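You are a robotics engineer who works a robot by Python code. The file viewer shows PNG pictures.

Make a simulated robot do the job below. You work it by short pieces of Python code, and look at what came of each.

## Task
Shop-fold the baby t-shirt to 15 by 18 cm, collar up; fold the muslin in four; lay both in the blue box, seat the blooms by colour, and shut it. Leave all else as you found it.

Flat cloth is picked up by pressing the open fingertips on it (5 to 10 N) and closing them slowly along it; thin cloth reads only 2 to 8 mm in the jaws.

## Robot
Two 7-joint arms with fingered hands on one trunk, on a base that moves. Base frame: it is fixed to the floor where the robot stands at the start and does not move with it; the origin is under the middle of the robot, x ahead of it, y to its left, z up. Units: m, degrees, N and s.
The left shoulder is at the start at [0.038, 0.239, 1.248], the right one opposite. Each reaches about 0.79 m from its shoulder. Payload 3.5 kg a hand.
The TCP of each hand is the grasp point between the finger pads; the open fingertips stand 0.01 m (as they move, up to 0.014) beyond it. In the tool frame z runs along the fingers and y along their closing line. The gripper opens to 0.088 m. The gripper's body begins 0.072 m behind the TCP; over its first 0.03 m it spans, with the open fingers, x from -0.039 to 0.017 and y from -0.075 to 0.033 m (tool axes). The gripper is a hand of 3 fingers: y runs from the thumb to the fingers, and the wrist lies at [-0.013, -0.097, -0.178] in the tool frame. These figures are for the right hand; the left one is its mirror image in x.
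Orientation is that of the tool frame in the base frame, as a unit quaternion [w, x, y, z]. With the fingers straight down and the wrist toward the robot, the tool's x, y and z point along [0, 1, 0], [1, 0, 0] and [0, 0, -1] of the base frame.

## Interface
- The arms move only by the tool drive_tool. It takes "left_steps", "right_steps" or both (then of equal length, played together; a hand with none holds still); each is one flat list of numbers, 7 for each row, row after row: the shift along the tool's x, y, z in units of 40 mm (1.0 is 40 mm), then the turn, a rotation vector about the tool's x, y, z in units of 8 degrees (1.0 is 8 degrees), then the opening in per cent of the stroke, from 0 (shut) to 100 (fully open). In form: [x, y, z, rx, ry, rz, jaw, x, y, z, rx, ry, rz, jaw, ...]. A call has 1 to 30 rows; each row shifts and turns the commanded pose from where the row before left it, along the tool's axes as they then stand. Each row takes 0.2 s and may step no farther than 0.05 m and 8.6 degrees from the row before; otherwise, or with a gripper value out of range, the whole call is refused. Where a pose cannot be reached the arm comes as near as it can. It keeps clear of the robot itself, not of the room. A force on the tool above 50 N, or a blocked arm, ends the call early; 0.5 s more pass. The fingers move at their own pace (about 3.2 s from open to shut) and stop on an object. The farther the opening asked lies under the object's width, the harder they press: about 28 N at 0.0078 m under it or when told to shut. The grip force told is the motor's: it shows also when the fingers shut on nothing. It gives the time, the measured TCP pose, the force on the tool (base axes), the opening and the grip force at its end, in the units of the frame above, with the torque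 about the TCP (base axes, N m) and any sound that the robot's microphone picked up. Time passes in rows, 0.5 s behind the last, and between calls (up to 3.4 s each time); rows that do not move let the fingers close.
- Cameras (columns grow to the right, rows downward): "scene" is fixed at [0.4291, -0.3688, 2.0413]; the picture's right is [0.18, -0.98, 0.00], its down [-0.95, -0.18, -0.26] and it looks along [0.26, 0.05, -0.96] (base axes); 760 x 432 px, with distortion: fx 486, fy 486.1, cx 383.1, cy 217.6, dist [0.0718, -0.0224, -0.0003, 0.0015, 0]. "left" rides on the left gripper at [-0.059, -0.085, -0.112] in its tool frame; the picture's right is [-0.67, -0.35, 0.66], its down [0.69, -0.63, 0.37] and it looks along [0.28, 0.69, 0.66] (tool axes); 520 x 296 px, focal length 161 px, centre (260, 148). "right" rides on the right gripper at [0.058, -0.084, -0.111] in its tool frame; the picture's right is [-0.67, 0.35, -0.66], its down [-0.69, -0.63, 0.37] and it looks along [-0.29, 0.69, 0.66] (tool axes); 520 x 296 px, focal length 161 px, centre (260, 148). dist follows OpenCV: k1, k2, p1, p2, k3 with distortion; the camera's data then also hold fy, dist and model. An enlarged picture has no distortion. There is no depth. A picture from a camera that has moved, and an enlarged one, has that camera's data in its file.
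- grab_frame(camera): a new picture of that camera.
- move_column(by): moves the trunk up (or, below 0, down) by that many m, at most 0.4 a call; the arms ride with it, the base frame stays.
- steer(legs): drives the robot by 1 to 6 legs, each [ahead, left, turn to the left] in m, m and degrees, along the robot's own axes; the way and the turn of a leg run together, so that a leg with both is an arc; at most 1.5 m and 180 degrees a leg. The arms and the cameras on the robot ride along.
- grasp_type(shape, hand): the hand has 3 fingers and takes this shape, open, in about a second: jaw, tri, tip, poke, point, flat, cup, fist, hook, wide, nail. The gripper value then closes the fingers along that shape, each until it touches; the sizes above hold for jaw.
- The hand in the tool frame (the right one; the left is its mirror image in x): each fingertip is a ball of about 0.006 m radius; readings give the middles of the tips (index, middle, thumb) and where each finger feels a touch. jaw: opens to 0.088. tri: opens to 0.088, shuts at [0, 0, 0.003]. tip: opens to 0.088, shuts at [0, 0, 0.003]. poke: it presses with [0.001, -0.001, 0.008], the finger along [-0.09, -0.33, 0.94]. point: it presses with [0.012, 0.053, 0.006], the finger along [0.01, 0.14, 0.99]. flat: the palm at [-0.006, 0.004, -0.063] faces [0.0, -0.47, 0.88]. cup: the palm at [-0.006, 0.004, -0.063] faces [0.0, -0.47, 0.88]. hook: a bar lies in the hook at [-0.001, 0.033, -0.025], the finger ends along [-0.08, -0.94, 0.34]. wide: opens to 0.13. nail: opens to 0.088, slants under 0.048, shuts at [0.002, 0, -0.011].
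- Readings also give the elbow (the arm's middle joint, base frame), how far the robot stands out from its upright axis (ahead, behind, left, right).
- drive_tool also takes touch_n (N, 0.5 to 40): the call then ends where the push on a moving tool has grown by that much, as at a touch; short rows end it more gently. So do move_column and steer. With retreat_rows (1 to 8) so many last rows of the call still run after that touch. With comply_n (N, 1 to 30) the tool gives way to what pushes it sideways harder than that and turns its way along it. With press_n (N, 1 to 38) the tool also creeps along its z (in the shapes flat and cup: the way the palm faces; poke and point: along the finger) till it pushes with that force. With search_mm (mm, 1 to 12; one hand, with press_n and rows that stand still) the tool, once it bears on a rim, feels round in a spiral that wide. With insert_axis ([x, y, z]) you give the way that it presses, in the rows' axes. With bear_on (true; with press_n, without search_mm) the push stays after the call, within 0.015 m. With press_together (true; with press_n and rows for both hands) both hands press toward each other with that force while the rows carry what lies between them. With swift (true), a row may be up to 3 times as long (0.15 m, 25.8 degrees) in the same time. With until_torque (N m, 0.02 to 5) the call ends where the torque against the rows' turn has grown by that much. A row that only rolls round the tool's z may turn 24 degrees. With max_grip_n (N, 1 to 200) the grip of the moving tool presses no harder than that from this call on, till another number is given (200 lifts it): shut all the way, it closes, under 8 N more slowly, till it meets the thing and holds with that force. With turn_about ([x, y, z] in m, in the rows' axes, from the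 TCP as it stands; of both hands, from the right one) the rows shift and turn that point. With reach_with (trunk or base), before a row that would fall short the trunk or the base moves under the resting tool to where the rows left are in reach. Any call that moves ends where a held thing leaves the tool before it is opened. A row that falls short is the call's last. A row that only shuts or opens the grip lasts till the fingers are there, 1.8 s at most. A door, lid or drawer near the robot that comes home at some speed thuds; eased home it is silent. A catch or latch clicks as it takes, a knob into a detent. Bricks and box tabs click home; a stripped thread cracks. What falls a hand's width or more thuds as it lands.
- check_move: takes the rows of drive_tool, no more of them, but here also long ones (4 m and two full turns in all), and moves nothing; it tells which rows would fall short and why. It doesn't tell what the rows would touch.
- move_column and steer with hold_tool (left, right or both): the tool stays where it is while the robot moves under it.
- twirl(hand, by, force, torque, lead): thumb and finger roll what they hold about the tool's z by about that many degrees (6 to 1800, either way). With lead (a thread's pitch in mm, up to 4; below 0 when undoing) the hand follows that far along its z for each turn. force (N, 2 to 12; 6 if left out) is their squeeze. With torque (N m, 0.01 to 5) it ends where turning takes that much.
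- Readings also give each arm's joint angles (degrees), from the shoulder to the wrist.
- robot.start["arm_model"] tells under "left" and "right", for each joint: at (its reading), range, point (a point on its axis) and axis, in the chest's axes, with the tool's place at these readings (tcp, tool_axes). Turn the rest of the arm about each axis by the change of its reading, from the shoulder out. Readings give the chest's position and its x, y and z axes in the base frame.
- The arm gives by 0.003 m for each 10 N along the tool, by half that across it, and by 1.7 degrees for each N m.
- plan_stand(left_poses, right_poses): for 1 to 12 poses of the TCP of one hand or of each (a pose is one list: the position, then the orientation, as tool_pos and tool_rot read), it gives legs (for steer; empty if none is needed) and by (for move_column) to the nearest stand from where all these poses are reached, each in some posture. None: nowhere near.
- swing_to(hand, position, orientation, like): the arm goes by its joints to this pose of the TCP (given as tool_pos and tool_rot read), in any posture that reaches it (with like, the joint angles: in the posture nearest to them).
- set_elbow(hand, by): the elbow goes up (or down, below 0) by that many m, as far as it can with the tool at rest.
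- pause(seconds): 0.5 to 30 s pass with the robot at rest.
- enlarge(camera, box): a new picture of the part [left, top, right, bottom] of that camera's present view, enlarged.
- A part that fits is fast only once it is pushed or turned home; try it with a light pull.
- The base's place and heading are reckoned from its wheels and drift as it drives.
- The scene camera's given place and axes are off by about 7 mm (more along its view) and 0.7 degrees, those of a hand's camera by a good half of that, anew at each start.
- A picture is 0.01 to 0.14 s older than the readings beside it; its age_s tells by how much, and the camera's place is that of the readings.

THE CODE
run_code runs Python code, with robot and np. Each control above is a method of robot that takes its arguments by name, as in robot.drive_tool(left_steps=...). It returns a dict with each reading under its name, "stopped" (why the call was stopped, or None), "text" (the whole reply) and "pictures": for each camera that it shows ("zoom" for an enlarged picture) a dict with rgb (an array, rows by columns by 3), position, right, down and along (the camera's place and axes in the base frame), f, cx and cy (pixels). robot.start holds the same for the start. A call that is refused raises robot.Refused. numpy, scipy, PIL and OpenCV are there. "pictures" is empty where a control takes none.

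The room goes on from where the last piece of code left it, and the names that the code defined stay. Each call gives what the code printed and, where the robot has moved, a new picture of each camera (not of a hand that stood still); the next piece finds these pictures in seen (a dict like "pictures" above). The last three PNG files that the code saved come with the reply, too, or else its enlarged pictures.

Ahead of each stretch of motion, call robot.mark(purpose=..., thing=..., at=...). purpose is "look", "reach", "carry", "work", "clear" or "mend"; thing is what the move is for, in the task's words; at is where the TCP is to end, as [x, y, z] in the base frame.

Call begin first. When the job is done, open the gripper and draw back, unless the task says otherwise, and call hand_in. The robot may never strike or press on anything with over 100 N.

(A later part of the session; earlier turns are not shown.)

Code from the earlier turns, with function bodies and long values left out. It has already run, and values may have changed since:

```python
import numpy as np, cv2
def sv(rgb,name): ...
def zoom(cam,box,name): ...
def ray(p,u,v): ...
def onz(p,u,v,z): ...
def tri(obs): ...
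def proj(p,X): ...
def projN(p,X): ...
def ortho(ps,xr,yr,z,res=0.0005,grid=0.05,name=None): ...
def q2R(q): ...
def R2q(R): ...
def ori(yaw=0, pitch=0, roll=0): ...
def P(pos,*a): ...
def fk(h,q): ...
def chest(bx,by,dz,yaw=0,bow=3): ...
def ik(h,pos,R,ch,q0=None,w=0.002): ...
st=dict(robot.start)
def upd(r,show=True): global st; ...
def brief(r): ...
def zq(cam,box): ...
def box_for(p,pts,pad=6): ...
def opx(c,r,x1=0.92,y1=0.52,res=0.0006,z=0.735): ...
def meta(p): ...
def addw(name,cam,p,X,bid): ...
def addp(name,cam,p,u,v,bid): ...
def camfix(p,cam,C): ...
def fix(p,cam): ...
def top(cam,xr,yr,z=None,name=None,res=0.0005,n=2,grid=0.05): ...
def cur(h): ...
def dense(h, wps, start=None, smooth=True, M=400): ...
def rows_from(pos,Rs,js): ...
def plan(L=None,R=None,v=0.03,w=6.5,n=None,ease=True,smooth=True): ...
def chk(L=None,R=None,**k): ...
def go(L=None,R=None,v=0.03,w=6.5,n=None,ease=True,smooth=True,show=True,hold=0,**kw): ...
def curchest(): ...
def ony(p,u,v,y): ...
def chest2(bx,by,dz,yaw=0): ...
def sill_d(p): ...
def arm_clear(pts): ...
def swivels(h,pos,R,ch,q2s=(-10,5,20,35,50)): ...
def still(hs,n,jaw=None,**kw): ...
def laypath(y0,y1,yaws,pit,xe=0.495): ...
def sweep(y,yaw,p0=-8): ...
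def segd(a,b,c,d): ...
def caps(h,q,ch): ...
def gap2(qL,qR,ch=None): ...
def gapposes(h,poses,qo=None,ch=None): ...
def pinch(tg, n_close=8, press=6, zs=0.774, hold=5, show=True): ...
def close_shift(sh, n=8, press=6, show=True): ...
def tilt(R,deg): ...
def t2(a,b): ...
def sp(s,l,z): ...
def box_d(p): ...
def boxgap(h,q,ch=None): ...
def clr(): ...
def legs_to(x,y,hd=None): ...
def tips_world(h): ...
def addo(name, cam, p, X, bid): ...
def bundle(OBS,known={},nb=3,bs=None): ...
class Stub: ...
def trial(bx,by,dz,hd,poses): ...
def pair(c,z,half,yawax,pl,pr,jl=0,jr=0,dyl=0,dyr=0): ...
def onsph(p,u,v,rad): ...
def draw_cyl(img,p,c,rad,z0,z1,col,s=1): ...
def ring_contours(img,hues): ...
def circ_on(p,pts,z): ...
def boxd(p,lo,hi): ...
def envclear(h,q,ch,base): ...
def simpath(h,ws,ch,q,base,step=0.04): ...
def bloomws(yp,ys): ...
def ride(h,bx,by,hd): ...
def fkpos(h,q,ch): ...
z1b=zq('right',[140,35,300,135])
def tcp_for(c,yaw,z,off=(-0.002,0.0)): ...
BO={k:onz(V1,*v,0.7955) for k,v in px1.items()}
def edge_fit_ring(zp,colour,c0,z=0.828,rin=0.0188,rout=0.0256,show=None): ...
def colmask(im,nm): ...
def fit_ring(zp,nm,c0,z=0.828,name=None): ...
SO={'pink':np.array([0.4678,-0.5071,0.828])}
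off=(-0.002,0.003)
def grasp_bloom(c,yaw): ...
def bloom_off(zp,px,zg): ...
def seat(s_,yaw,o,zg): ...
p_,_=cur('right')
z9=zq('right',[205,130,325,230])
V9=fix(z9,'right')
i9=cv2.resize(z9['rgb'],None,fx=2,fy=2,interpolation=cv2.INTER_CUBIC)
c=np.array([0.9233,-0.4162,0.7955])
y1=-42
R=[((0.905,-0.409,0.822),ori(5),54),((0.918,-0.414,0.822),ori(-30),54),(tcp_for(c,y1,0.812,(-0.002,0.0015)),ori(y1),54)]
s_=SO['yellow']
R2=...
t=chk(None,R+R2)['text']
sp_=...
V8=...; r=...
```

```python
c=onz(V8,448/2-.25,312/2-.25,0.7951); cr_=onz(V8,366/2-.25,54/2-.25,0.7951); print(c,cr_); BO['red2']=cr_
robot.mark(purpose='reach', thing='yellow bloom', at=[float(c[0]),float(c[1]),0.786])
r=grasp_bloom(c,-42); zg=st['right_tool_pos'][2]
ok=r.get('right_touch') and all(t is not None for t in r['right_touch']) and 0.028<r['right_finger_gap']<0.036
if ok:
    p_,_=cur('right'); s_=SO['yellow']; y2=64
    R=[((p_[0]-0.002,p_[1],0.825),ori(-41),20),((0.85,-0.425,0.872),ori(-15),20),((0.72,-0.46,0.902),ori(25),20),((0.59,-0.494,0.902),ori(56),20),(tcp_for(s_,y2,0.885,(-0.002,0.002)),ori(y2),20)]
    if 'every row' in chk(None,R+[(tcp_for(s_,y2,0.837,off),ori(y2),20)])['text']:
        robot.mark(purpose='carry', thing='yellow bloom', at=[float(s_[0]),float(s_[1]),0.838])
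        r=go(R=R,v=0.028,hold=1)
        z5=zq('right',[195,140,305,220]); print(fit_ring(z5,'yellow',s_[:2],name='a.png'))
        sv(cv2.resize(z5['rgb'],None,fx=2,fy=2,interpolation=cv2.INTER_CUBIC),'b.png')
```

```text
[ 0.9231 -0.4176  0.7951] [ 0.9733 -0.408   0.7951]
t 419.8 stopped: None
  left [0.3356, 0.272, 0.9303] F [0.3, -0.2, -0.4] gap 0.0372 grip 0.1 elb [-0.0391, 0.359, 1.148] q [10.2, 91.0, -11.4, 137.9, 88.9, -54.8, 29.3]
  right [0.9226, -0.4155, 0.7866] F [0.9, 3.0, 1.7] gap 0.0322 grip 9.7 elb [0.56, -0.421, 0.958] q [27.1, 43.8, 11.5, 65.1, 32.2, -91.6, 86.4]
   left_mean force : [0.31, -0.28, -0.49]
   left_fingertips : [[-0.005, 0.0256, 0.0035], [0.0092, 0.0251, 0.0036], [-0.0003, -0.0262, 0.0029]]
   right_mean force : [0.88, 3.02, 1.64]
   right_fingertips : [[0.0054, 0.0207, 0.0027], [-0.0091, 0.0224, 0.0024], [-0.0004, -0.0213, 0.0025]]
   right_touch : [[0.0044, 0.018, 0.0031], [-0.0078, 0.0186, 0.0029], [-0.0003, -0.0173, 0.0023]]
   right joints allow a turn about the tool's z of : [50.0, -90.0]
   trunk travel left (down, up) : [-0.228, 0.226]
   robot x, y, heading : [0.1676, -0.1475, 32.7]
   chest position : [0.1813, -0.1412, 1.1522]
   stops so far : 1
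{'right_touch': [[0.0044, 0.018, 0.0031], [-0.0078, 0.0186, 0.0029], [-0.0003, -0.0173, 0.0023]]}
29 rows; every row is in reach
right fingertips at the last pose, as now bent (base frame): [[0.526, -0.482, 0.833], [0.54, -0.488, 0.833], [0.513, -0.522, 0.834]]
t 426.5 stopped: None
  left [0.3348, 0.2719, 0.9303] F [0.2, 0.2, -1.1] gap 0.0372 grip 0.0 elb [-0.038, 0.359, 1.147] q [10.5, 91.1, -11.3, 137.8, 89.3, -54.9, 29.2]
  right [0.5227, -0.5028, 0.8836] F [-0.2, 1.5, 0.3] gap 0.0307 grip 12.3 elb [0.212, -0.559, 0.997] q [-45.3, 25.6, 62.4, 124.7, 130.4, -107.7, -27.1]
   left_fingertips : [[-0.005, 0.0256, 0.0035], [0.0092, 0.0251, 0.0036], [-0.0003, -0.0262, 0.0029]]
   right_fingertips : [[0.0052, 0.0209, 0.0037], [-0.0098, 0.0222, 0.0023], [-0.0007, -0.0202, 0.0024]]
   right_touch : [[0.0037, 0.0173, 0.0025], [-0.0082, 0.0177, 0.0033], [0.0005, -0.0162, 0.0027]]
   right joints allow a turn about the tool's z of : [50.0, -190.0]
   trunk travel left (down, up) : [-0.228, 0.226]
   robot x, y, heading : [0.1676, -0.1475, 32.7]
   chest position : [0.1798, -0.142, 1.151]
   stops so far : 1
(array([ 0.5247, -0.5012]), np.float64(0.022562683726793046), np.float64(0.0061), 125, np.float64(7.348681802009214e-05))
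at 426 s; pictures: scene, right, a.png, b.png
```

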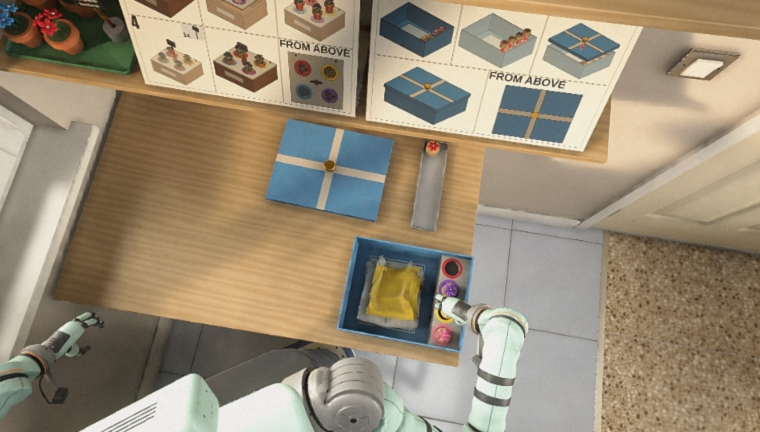

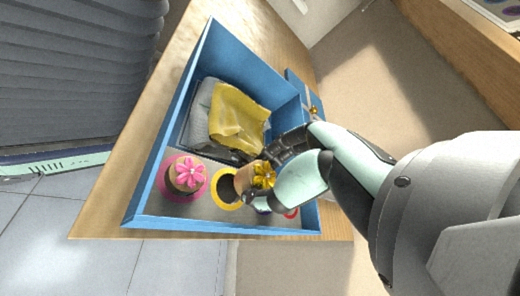

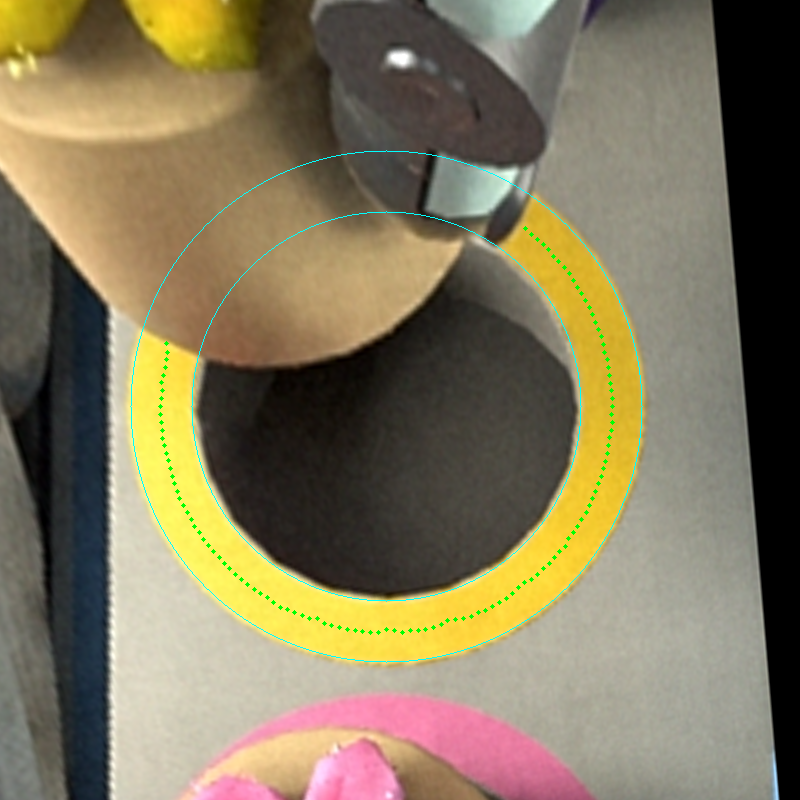

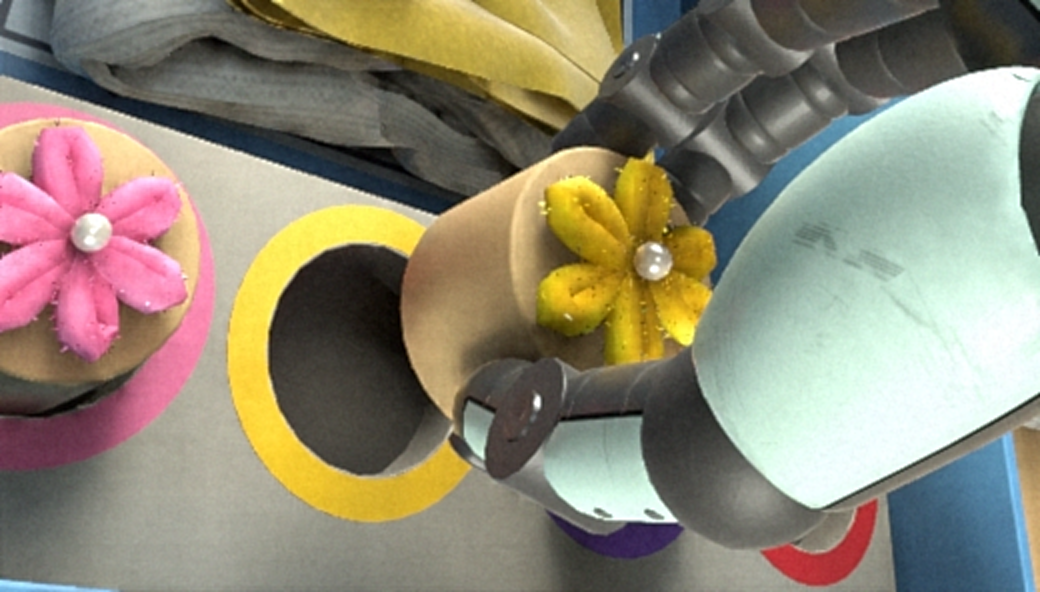

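```python
o=bloom_off(z5,(653,260),zg); SO['yellow']=np.array([0.5247,-0.5012,0.828])
robot.mark(purpose='work', thing='yellow bloom', at=[0.525,-0.501,0.838])
r=seat(SO['yellow'],64,o,zg)
z6=zq('right',[185,135,305,225]); sv(cv2.resize(z6['rgb'],None,fx=2,fy=2,interpolation=cv2.INTER_CUBIC),'a.png')
top('scene',(0.86,1.02),(-0.46,-0.34),z=0.7955,name='b.png',res=0.0003,grid=0.02)
```

```text
offset cam [-0.0029  0.0029] tips [-0.0038  0.0013]
t 429.7 stopped: stopped in row 7 (right hand): the force on the tool changed by as much as was asked; the commanded pose now lies on the row's line, as far along as the tool got
  left [0.3347, 0.2721, 0.9303] F [0.2, -0.5, -1.3] gap 0.0372 grip 0.1 elb [-0.038, 0.359, 1.147] q [10.4, 91.1, -11.3, 137.8, 89.3, -54.8, 29.3]
  right [0.5208, -0.5025, 0.8382] F [2.1, 3.0, 1.3] gap 0.0298 grip 11.9 elb [0.212, -0.536, 0.968] q [-41.0, 20.6, 58.4, 121.2, 124.2, -109.1, -32.4]
   left_fingertips : [[-0.005, 0.0256, 0.0035], [0.0092, 0.0251, 0.0036], [-0.0003, -0.0262, 0.0029]]
   right_fingertips : [[0.0052, 0.0209, 0.0037], [-0.0092, 0.0219, 0.0026], [0.0009, -0.021, 0.0012]]
   right_touch : [[0.0031, 0.0184, 0.0024], [-0.0087, 0.0186, 0.0026], [-0.0002, -0.0178, 0.0023]]
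   right joints allow a turn about the tool's z of : [70.0, -200.0]
   trunk travel left (down, up) : [-0.228, 0.226]
   robot x, y, heading : [0.1676, -0.1475, 32.7]
   chest position : [0.1797, -0.1417, 1.1508]
   stops so far : 1
   stopped in row 7 (right hand) : the force on the tool changed by as much as was asked; the commanded pose now lies on the row's line, as far along as the tool got
expected floor at TCP z 0.8385 {'stopped': "stopped in row 7 (right hand): the force on the tool changed by as much as was asked; the commanded pose now lies on the row's line, as far along as the tool got", 'right_touch': [[0.0031, 0.0184, 0.0024], [-0.0087, 0.0186, 0.0026], [-0.0002, -0.0178, 0.0023]], 'stopped in row 7 (right hand)': "the force on the tool changed by as much as was asked; the commanded pose now lies on the row's line, as far along as the tool got"}
at 430 s; pictures: scene, right, a.png, b.png
```

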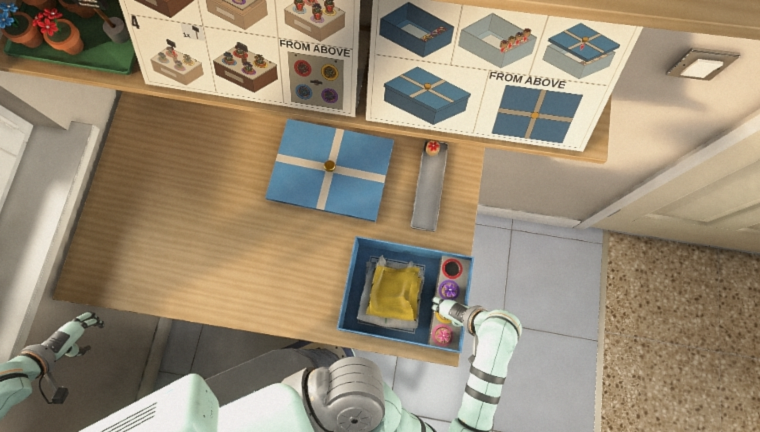

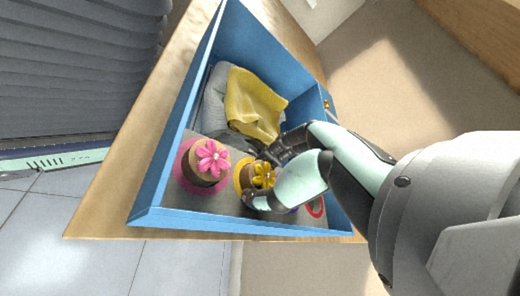

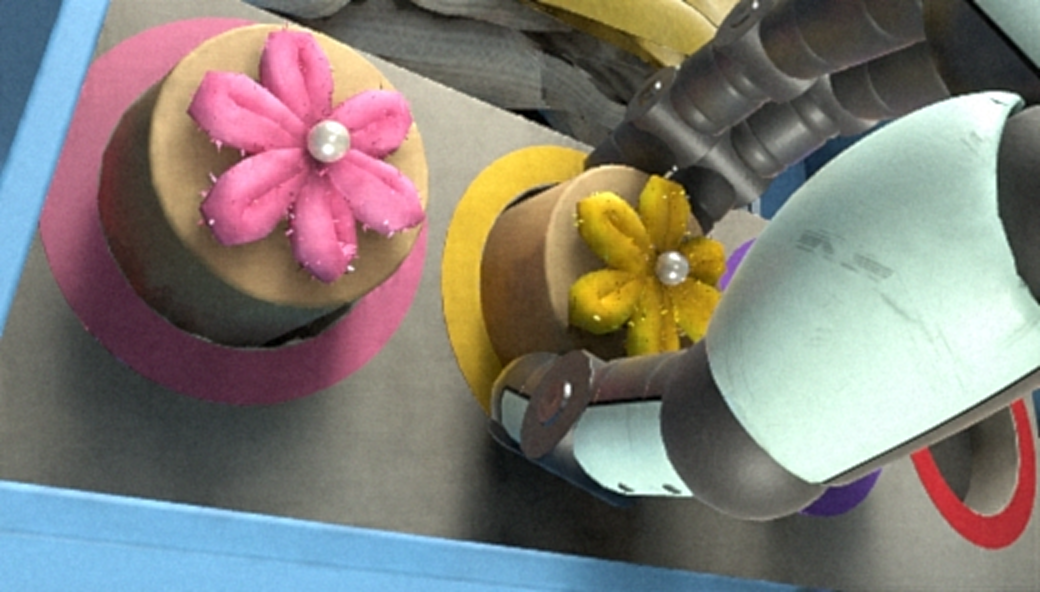

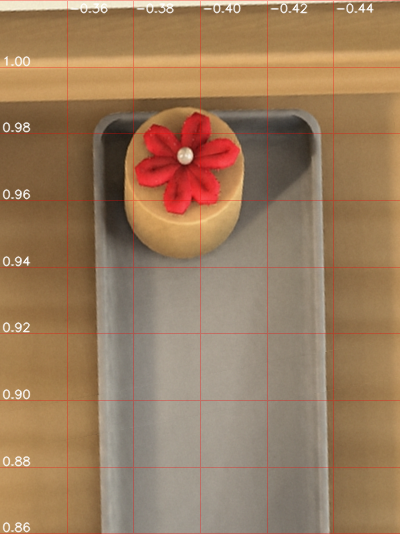

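```python
robot.mark(purpose='clear', thing='yellow bloom', at=[0.521,-0.5025,0.88])
r=still(['right'],2,jaw=47); p_,_=cur('right')
c=(BO['red']+BO['red2'])/2; y1=6
R=[((p_[0],p_[1],0.866),ori(64),48),((p_[0]+0.015,p_[1]+0.006,0.89),ori(63),52),((0.70,-0.46,0.898),ori(45),55),((0.87,-0.42,0.875),ori(17),55),(tcp_for(c,y1,0.835,(0,0.006)),ori(y1),55),(tcp_for(c,y1,0.813,(-0.002,0.0015)),ori(y1),54)]
t=chk(None,R+[(tcp_for(c,y1,0.786,(-0.002,0.0015)),ori(y1),52)])['text']
sp_=simpath('right',[cur('right')]+[x[:2] for x in R]+[(tcp_for(c,y1,0.785),ori(y1))],curchest(),np.array(st['right_joint angles']),st['robot x, y, heading'][:2],step=0.025); print(sp_)
if 'every row' in t and r['right_finger_gap']>0.039 and sp_[0]['shelf']>0.02 and sp_[0]['box']>0.015:
    robot.mark(purpose='reach', thing='red bloom', at=[float(c[0]),float(c[1]),0.786])
    r=go(R=R,v=0.026)
    print(clr())
    z8=zq('right',[205,130,325,230]); V8=fix(z8,'right'); i8=cv2.resize(z8['rgb'],None,fx=2,fy=2,interpolation=cv2.INTER_CUBIC)
    draw_cyl(i8,V8,c,0.018,0.788,0.788,(0,255,0),2); draw_cyl(i8,V8,c,0.0175,0.762,0.762,(0,255,255),2); sv(i8,'a.png')
```

```text
t 430.9 stopped: None
  left [0.3347, 0.272, 0.9303] F [0.1, -0.3, -1.1] gap 0.0372 grip 0.1 elb [-0.038, 0.359, 1.147] q [10.4, 91.1, -11.3, 137.8, 89.3, -54.8, 29.2]
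  right [0.5209, -0.5026, 0.8381] F [1.9, 2.8, 0.7] gap 0.0393 grip 0.1 elb [0.212, -0.536, 0.968] q [-41.0, 20.7, 58.4, 121.2, 124.1, -109.1, -32.4]
   left_mean force : [0.11, -0.3, -1.22]
   left_fingertips : [[-0.005, 0.0256, 0.0035], [0.0092, 0.0251, 0.0036], [-0.0003, -0.0262, 0.0029]]
   right_mean force : [1.92, 2.86, 1.05]
   right_fingertips : [[0.0043, 0.0261, 0.0027], [-0.0087, 0.027, 0.0048], [-0.0011, -0.0269, 0.0029]]
   right joints allow a turn about the tool's z of : [70.0, -200.0]
   trunk travel left (down, up) : [-0.228, 0.226]
   robot x, y, heading : [0.1676, -0.1475, 32.7]
   chest position : [0.1797, -0.1418, 1.1508]
   stops so far : 1
24 rows; every row is in reach
right fingertips at the last pose, as now bent (base frame): [[0.996, -0.398, 0.782], [0.999, -0.411, 0.781], [0.945, -0.409, 0.783]]
({'wall': 0.032, 'shelf': 0.05, 'body': 0.141, 'box': 0.047, 'err': 0.0}, [array([ -41.,   21.,   58.,  121.,  124., -109.,  -32.]), array([ -43.,   24.,   60.,  123.,  128., -108.,  -29.]), array([ -44.,   28.,   62.,  124.,  129., -107.,  -24.]), array([-22.,  46.,  49., 111., 107., -97.,  -0.]), array([  9.,  52.,  28.,  86.,  74., -87.,  22.]), array([ 33.,  51.,  18.,  53.,  57., -72.,  17.]), array([ 35.,  50.,  16.,  47.,  55., -67.,  13.]), array([ 36.,  49.,  15.,  40.,  54., -60.,   8.])])
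t 437.3 stopped: None
  left [0.3358, 0.2719, 0.9304] F [-1.2, -0.2, -0.1] gap 0.0372 grip 0.0 elb [-0.039, 0.359, 1.148] q [10.1, 91.3, -11.1, 138.0, 89.1, -54.7, 29.4]
  right [0.9707, -0.4054, 0.8124] F [0.2, 1.0, -0.2] gap 0.0472 grip 0.1 elb [0.587, -0.43, 0.997] q [33.0, 51.1, 14.3, 49.2, 57.9, -66.9, 15.0]
   left_fingertips : [[-0.005, 0.0256, 0.0035], [0.0092, 0.0251, 0.0036], [-0.0003, -0.0262, 0.0029]]
   right_fingertips : [[0.0052, 0.0294, 0.003], [-0.0086, 0.0296, 0.0033], [0.0007, -0.03, 0.0031]]
   right joints allow a turn about the tool's z of : [70.0, -30.0]
   trunk travel left (down, up) : [-0.228, 0.226]
   robot x, y, heading : [0.1676, -0.1475, 32.7]
   chest position : [0.1818, -0.1412, 1.1513]
   stops so far : 1
  clearance sill/window [0.281 0.25 ] box R [0.085, 0.088, 0.184, 0.229, 0.276, 0.191] arms 0.37
None
at 437 s; pictures: scene, right, a.png
```

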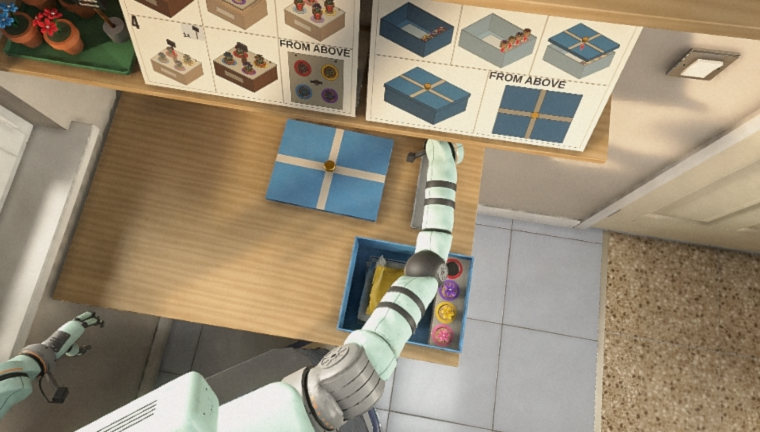

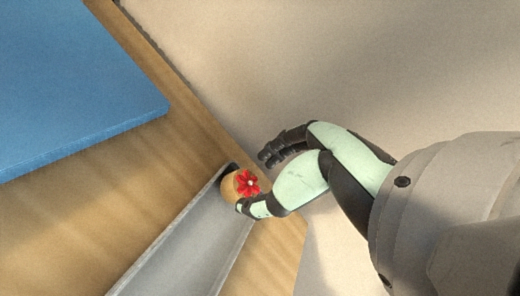

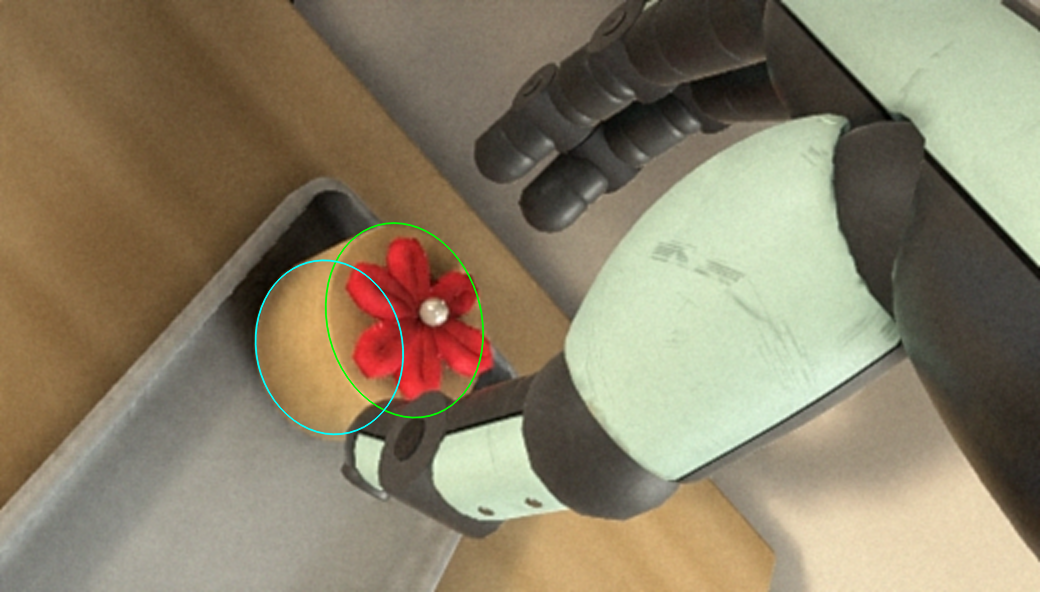

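```python
c=onz(V8,433/2-.25,312/2-.25,0.7951); print(c)
r=grasp_bloom(c,6); zg=st['right_tool_pos'][2]
ok=r.get('right_touch') and all(t is not None for t in r['right_touch']) and 0.028<r['right_finger_gap']<0.036
if ok:
    p_,_=cur('right'); s_=SO['red']; y2=84
    R=[((p_[0]-0.004,p_[1],0.822),ori(6),20),((0.90,-0.42,0.865),ori(22),20),((0.76,-0.458,0.90),ori(58),20),((0.68,-0.49,0.902),ori(78),20),(tcp_for(s_,y2,0.888,(-0.002,0.002)),ori(y2),20)]
    if 'every row' in chk(None,R+[(tcp_for(s_,y2,0.837,off),ori(y2),20)])['text']:
        robot.mark(purpose='carry', thing='red bloom', at=[float(s_[0]),float(s_[1]),0.838])
        r=go(R=R,v=0.028,hold=1)
        z5=zq('right',[195,140,305,220]); print(fit_ring(z5,'red',s_[:2],name='a.png'))
        sv(cv2.resize(z5['rgb'],None,fx=2,fy=2,interpolation=cv2.INTER_CUBIC),'b.png')
        top('scene',(0.55,0.72),(-0.60,-0.42),z=0.86,name='c.png',res=0.00025,grid=0.02)
```

```text
[ 0.9725 -0.4073  0.7951]
t 440.4 stopped: None
  left [0.3357, 0.2719, 0.9304] F [-1.2, -0.1, -0.4] gap 0.0372 grip 0.0 elb [-0.039, 0.359, 1.148] q [10.1, 91.3, -11.1, 138.0, 89.1, -54.7, 29.4]
  right [0.971, -0.4052, 0.7859] F [-0.2, 1.9, 0.0] gap 0.0293 grip 11.6 elb [0.587, -0.422, 0.992] q [33.5, 49.5, 13.1, 45.1, 55.6, -61.2, 12.2]
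   left_mean force : [-1.05, -0.13, -0.31]
   left_fingertips : [[-0.005, 0.0256, 0.0035], [0.0092, 0.0251, 0.0036], [-0.0003, -0.0262, 0.0029]]
   right_mean force : [-0.17, 1.9, -0.03]
   right_fingertips : [[0.005, 0.0212, 0.0039], [-0.0103, 0.0219, 0.0033], [-0.0003, -0.0201, 0.0021]]
   right_touch : [[0.0041, 0.0186, 0.0027], [-0.0085, 0.0183, 0.0028], [0.0001, -0.0155, 0.0023]]
   right joints allow a turn about the tool's z of : [70.0, -20.0]
   trunk travel left (down, up) : [-0.228, 0.226]
   robot x, y, heading : [0.1676, -0.1475, 32.7]
   chest position : [0.1817, -0.1411, 1.1513]
   stops so far : 1
{'right_touch': [[0.0041, 0.0186, 0.0027], [-0.0085, 0.0183, 0.0028], [0.0001, -0.0155, 0.0023]]}
21 rows; every row is in reach
right fingertips at the last pose, as now bent (base frame): [[0.629, -0.482, 0.834], [0.644, -0.482, 0.834], [0.63, -0.523, 0.834]]
t 444.8 stopped: None
  left [0.3354, 0.2719, 0.9302] F [-0.1, -0.1, -0.8] gap 0.0372 grip 0.1 elb [-0.038, 0.359, 1.146] q [10.6, 90.8, -11.6, 137.7, 89.1, -55.0, 29.2]
  right [0.6314, -0.5021, 0.8883] F [3.2, 1.9, 0.5] gap 0.0289 grip 12.0 elb [0.351, -0.592, 1.005] q [-29.6, 47.9, 53.1, 102.7, 138.5, -118.3, -33.0]
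   left_fingertips : [[-0.005, 0.0256, 0.0035], [0.0092, 0.0251, 0.0036], [-0.0003, -0.0262, 0.0029]]
   right_fingertips : [[0.004, 0.0208, 0.004], [-0.0097, 0.022, 0.0033], [0.0014, -0.02, 0.0014]]
   right_touch : [[0.0031, 0.0189, 0.0032], [-0.0079, 0.0179, 0.0032], [-0.0005, -0.0164, 0.0036]]
   right joints allow a turn about the tool's z of : [140.0, -190.0]
   trunk travel left (down, up) : [-0.228, 0.226]
   robot x, y, heading : [0.1676, -0.1475, 32.7]
   chest position : [0.1803, -0.1422, 1.1519]
   stops so far : 1
(array([ 0.6339, -0.503 ]), np.float64(0.022583998463971324), np.float64(0.006200000000000001), 133, np.float64(5.1557257269953884e-05))
at 445 s; pictures: scene, right, a.png, b.png, c.png
```

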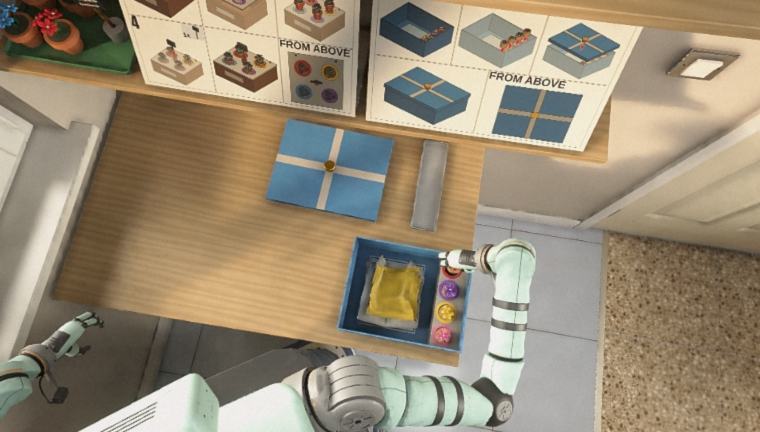

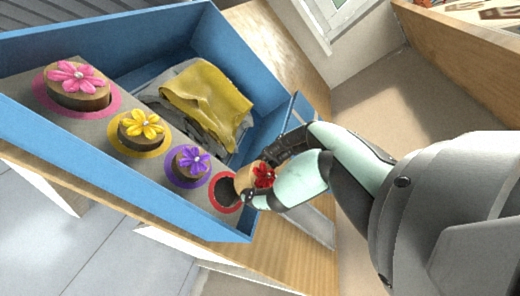

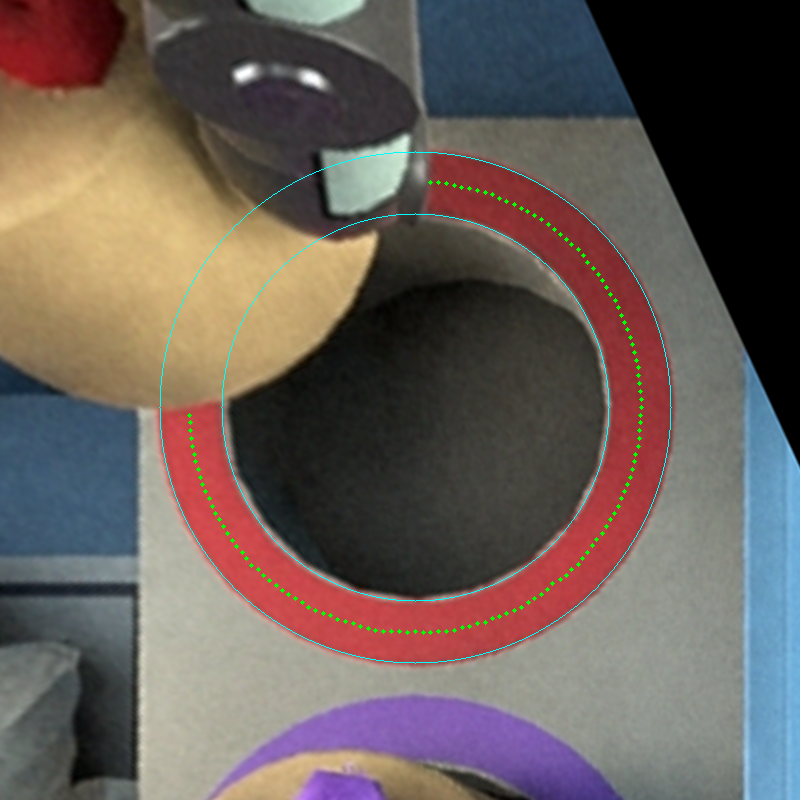

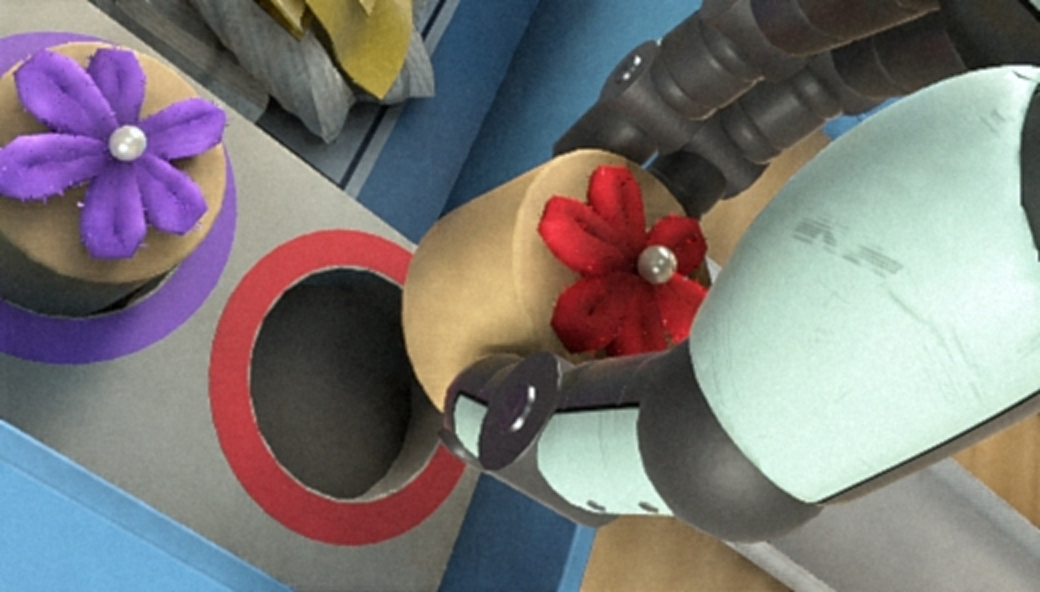

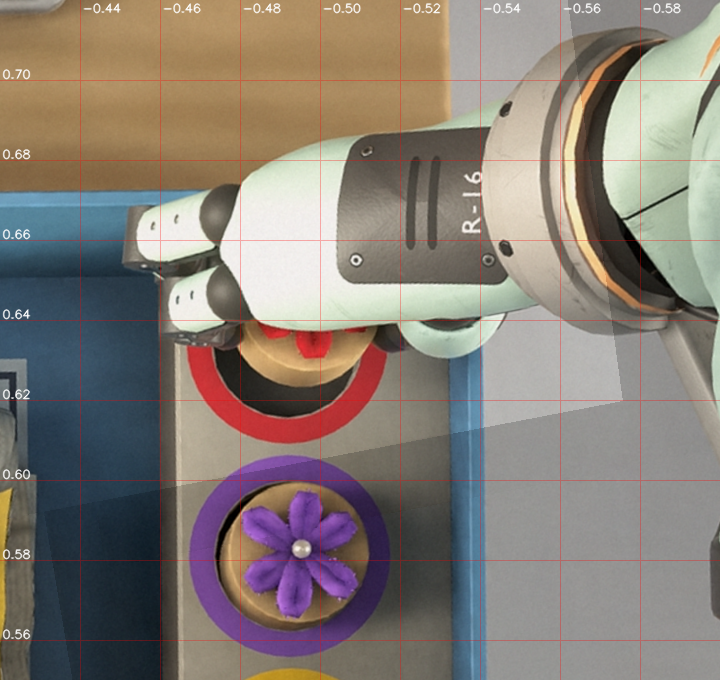

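```python
o=bloom_off(z5,(657,264),zg); SO['red']=np.array([0.6339,-0.503,0.828])
robot.mark(purpose='work', thing='red bloom', at=[0.634,-0.503,0.838])
r=seat(SO['red'],84,o,zg)
z6=zq('right',[185,135,305,225]); sv(cv2.resize(z6['rgb'],None,fx=2,fy=2,interpolation=cv2.INTER_CUBIC),'a.png')
top('scene',(0.70,1.02),(-0.32,0.08),z=0.775,name='b.png',res=0.0004,grid=0.05)
```

```text
offset cam [-0.0035  0.0022] tips [-0.0043  0.001 ]
t 447.4 stopped: None
  left [0.3351, 0.2722, 0.9301] F [0.1, -0.1, -0.7] gap 0.0372 grip 0.1 elb [-0.038, 0.359, 1.146] q [10.5, 90.9, -11.5, 137.7, 89.1, -54.9, 29.2]
  right [0.6299, -0.5037, 0.8378] F [-0.4, 2.5, 3.3] gap 0.0289 grip 12.2 elb [0.349, -0.572, 0.973] q [-25.1, 42.2, 49.7, 98.8, 132.0, -119.6, -38.5]
   left_fingertips : [[-0.005, 0.0256, 0.0035], [0.0092, 0.0251, 0.0036], [-0.0003, -0.0262, 0.0029]]
   right_fingertips : [[0.004, 0.0208, 0.004], [-0.0097, 0.022, 0.0033], [-0.0005, -0.02, 0.0014]]
   right_touch : [[0.0046, 0.0194, 0.0049], [-0.008, 0.0178, 0.003], [-0.0008, -0.0171, 0.0038]]
   right joints allow a turn about the tool's z of : [290.0, -190.0]
   trunk travel left (down, up) : [-0.228, 0.226]
   robot x, y, heading : [0.1676, -0.1475, 32.7]
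   chest position : [0.18, -0.1417, 1.1516]
   stops so far : 1
expected floor at TCP z 0.8378 {'stopped': None, 'right_touch': [[0.0046, 0.0194, 0.0049], [-0.008, 0.0178, 0.003], [-0.0008, -0.0171, 0.0038]]}
at 448 s; pictures: scene, right, a.png, b.png
```

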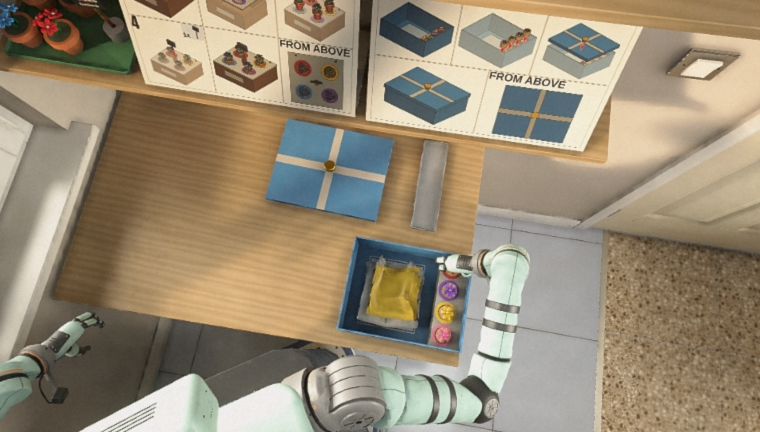

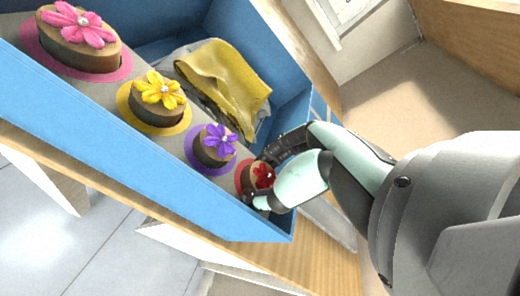

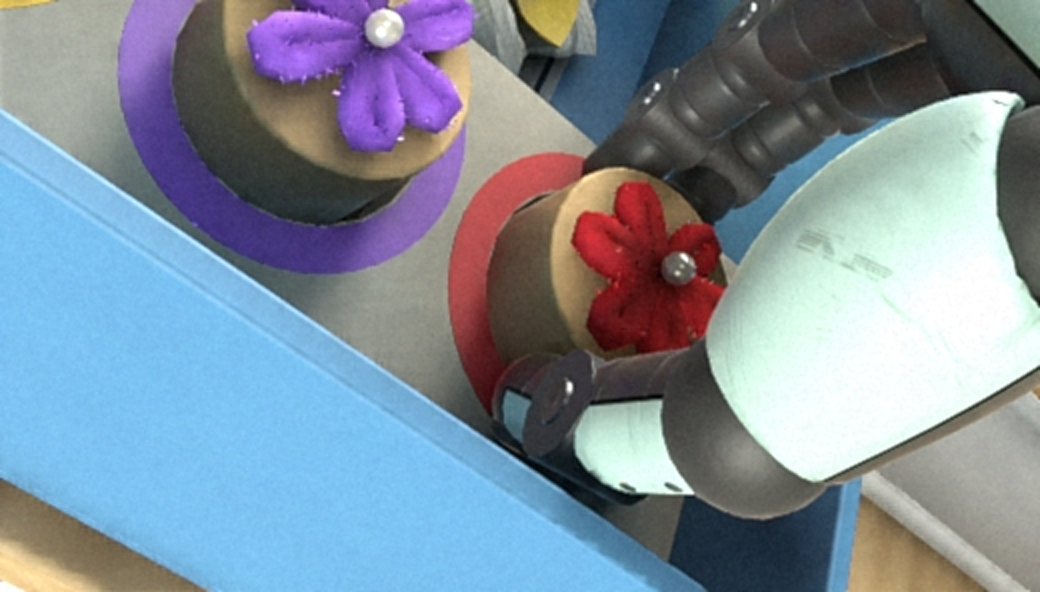

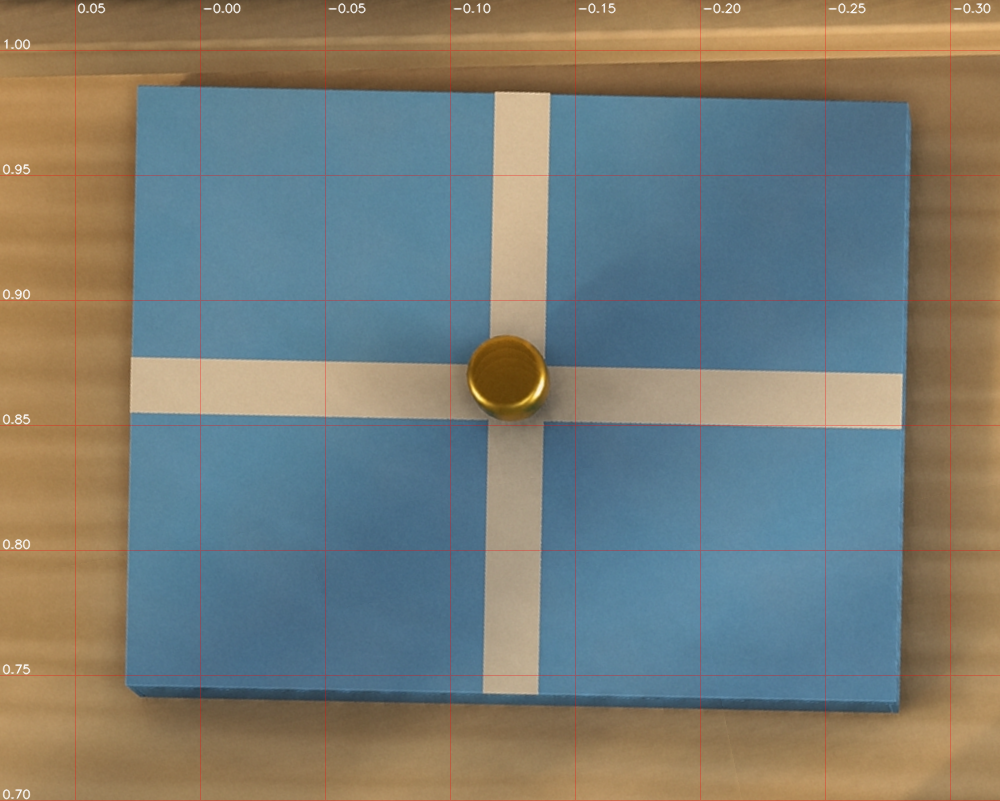

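```python
robot.mark(purpose='clear', thing='red bloom', at=[0.70,-0.47,0.90])
r=still(['right'],2,jaw=45); p_,_=cur('right')
R=[((p_[0],p_[1],0.866),ori(84),45),((p_[0]+0.015,p_[1]+0.008,0.89),ori(83),50),((0.71,-0.465,0.90),ori(80),55)]
if r['right_finger_gap']>0.037 and 'every row' in chk(None,R)['text']:
    r=go(R=R,v=0.018)
    zb=zq('scene',[325,225,490,365]); sv(zb['rgb'],'a.png')
    top('scene',(0.41,0.70),(-0.57,-0.22),z=0.86,name='b.png',res=0.0003,grid=0.05)
    zc=zq('right',[20,20,260,230]); sv(cv2.resize(zc['rgb'],None,fx=2,fy=2,interpolation=cv2.INTER_CUBIC),'c.png')
```

```text
t 449.5 stopped: None
  left [0.3352, 0.2721, 0.9302] F [0.3, 0.2, -0.6] gap 0.0372 grip 0.0 elb [-0.038, 0.359, 1.147] q [10.5, 90.9, -11.5, 137.8, 89.1, -54.9, 29.2]
  right [0.6299, -0.5041, 0.8378] F [1.1, 3.6, 0.2] gap 0.0384 grip 0.0 elb [0.349, -0.572, 0.973] q [-25.2, 42.3, 49.6, 98.9, 131.9, -119.5, -38.4]
   left_mean force : [0.34, 0.2, -0.64]
   left_fingertips : [[-0.005, 0.0256, 0.0035], [0.0092, 0.0251, 0.0036], [-0.0003, -0.0262, 0.0029]]
   right_mean force : [1.03, 3.48, 0.47]
   right_fingertips : [[0.0052, 0.0255, 0.0025], [-0.009, 0.025, 0.0032], [0.0011, -0.0264, 0.0032]]
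   right_touch : [[0.0079, 0.0275, 0.0101], None, [0.0035, -0.0292, 0.0097]]
   right joints allow a turn about the tool's z of : [290.0, -190.0]
   trunk travel left (down, up) : [-0.228, 0.226]
   robot x, y, heading : [0.1676, -0.1475, 32.7]
   chest position : [0.1801, -0.1418, 1.1516]
   stops so far : 1
5 rows; every row is in reach
right fingertips at the last pose, as now bent (base frame): [[0.71, -0.439, 0.895], [0.723, -0.443, 0.895], [0.705, -0.491, 0.895]]
t 451.8 stopped: None
  left [0.3357, 0.2718, 0.9304] F [0.0, 0.2, -0.5] gap 0.0372 grip 0.0 elb [-0.038, 0.359, 1.147] q [10.4, 91.0, -11.4, 137.8, 89.1, -54.9, 29.3]
  right [0.7104, -0.4656, 0.8992] F [0.7, -0.8, -0.4] gap 0.0478 grip 0.0 elb [0.425, -0.58, 1.01] q [-16.6, 56.4, 44.3, 94.1, 132.7, -113.0, -28.2]
   left_fingertips : [[-0.005, 0.0256, 0.0035], [0.0092, 0.0251, 0.0036], [-0.0003, -0.0262, 0.0029]]
   right_fingertips : [[0.005, 0.0299, 0.003], [-0.0088, 0.0295, 0.003], [-0.0005, -0.0308, 0.0024]]
   right joints allow a turn about the tool's z of : [130.0, -60.0]
   trunk travel left (down, up) : [-0.228, 0.226]
   robot x, y, heading : [0.1676, -0.1475, 32.7]
   chest position : [0.1809, -0.1419, 1.1516]
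   stops so far : 1
at 452 s; pictures: scene, right, a.png, b.png, c.png
```

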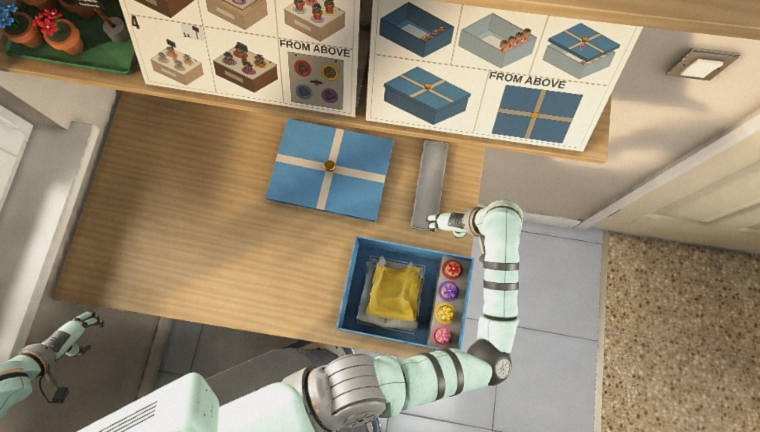

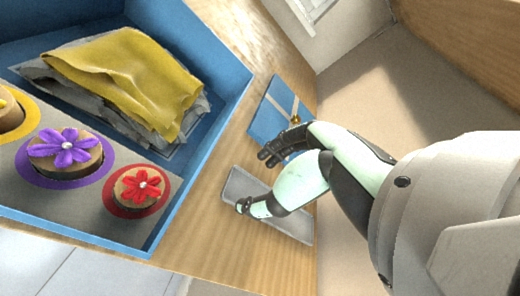

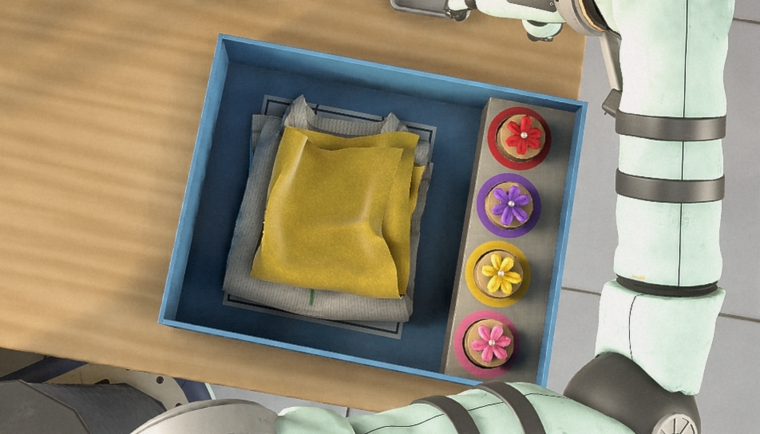

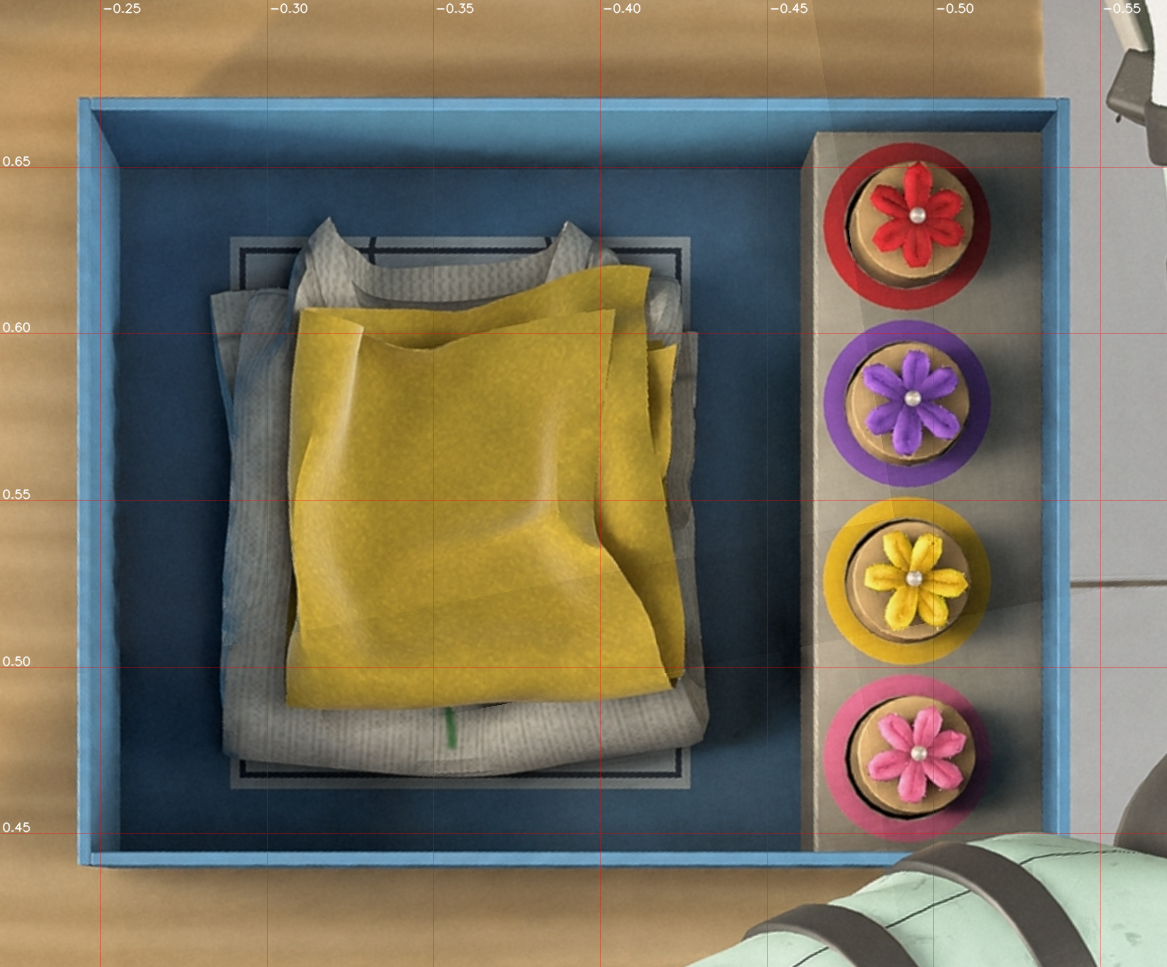

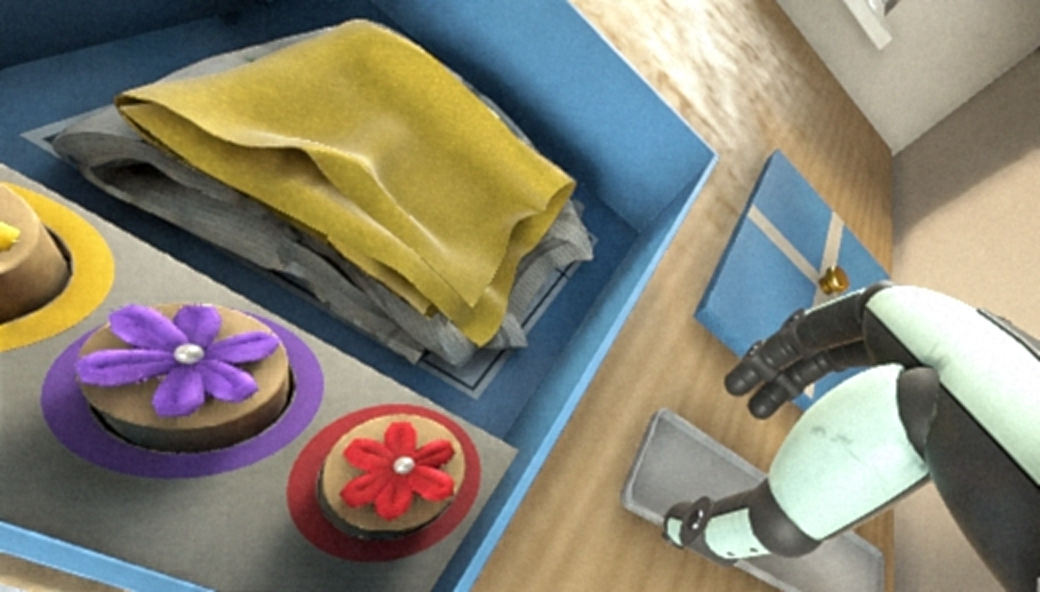

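```python
VC=fix(zc,'right'); SB=fix(zb,'scene')
for nm,px in [('red',(403,465)),('purple',(188,354))]:
    print(nm,[np.round(onz(VC,px[0]/2-.25,px[1]/2-.25,z),4).tolist() for z in (0.844,0.847,0.85)])
print('far-left corner odo',onz(VC,719/2-.25,157/2-.25,0.86))
print('muslin hump', [np.round(onz(VC,360/2,20/2,z),3).tolist() for z in (0.80,0.82,0.84)])
top('right',(0.55,0.72),(-0.58,-0.22),z=0.86,name='a.png',res=0.0003,grid=0.02)
zk=zq('right',[275,100,320,135]); sv(cv2.resize(zk['rgb'],None,fx=2,fy=2,interpolation=cv2.INTER_CUBIC),'b.png')
# knob from the earlier hand view
Vk=fix(z1b,'right'); Sk=fix(zq('scene',[310,150,350,185]),'scene')
print([np.round(onz(Vk,780/2,412/2,z),4).tolist() for z in (0.795,0.80,0.805)], 'lid corner',[np.round(onz(Vk,557/2,62/2,z),4).tolist() for z in (0.775,0.778)])
```

```text
red [[0.6324, -0.5025, 0.844], [0.6324, -0.5032, 0.847], [0.6324, -0.504, 0.85]]
purple [[0.5753, -0.5005, 0.844], [0.5763, -0.5013, 0.847], [0.5772, -0.5021, 0.85]]
far-left corner odo [ 0.6679 -0.2546  0.86  ]
muslin hump [[0.487, -0.311, 0.8], [0.501, -0.333, 0.82], [0.514, -0.355, 0.84]]
[[0.8655, -0.1318, 0.795], [0.8609, -0.1384, 0.8], [0.8563, -0.145, 0.805]] lid corner [[0.7481, 0.0257, 0.775], [0.747, 0.0201, 0.778]]
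at 452 s; pictures: a.png, b.png
```

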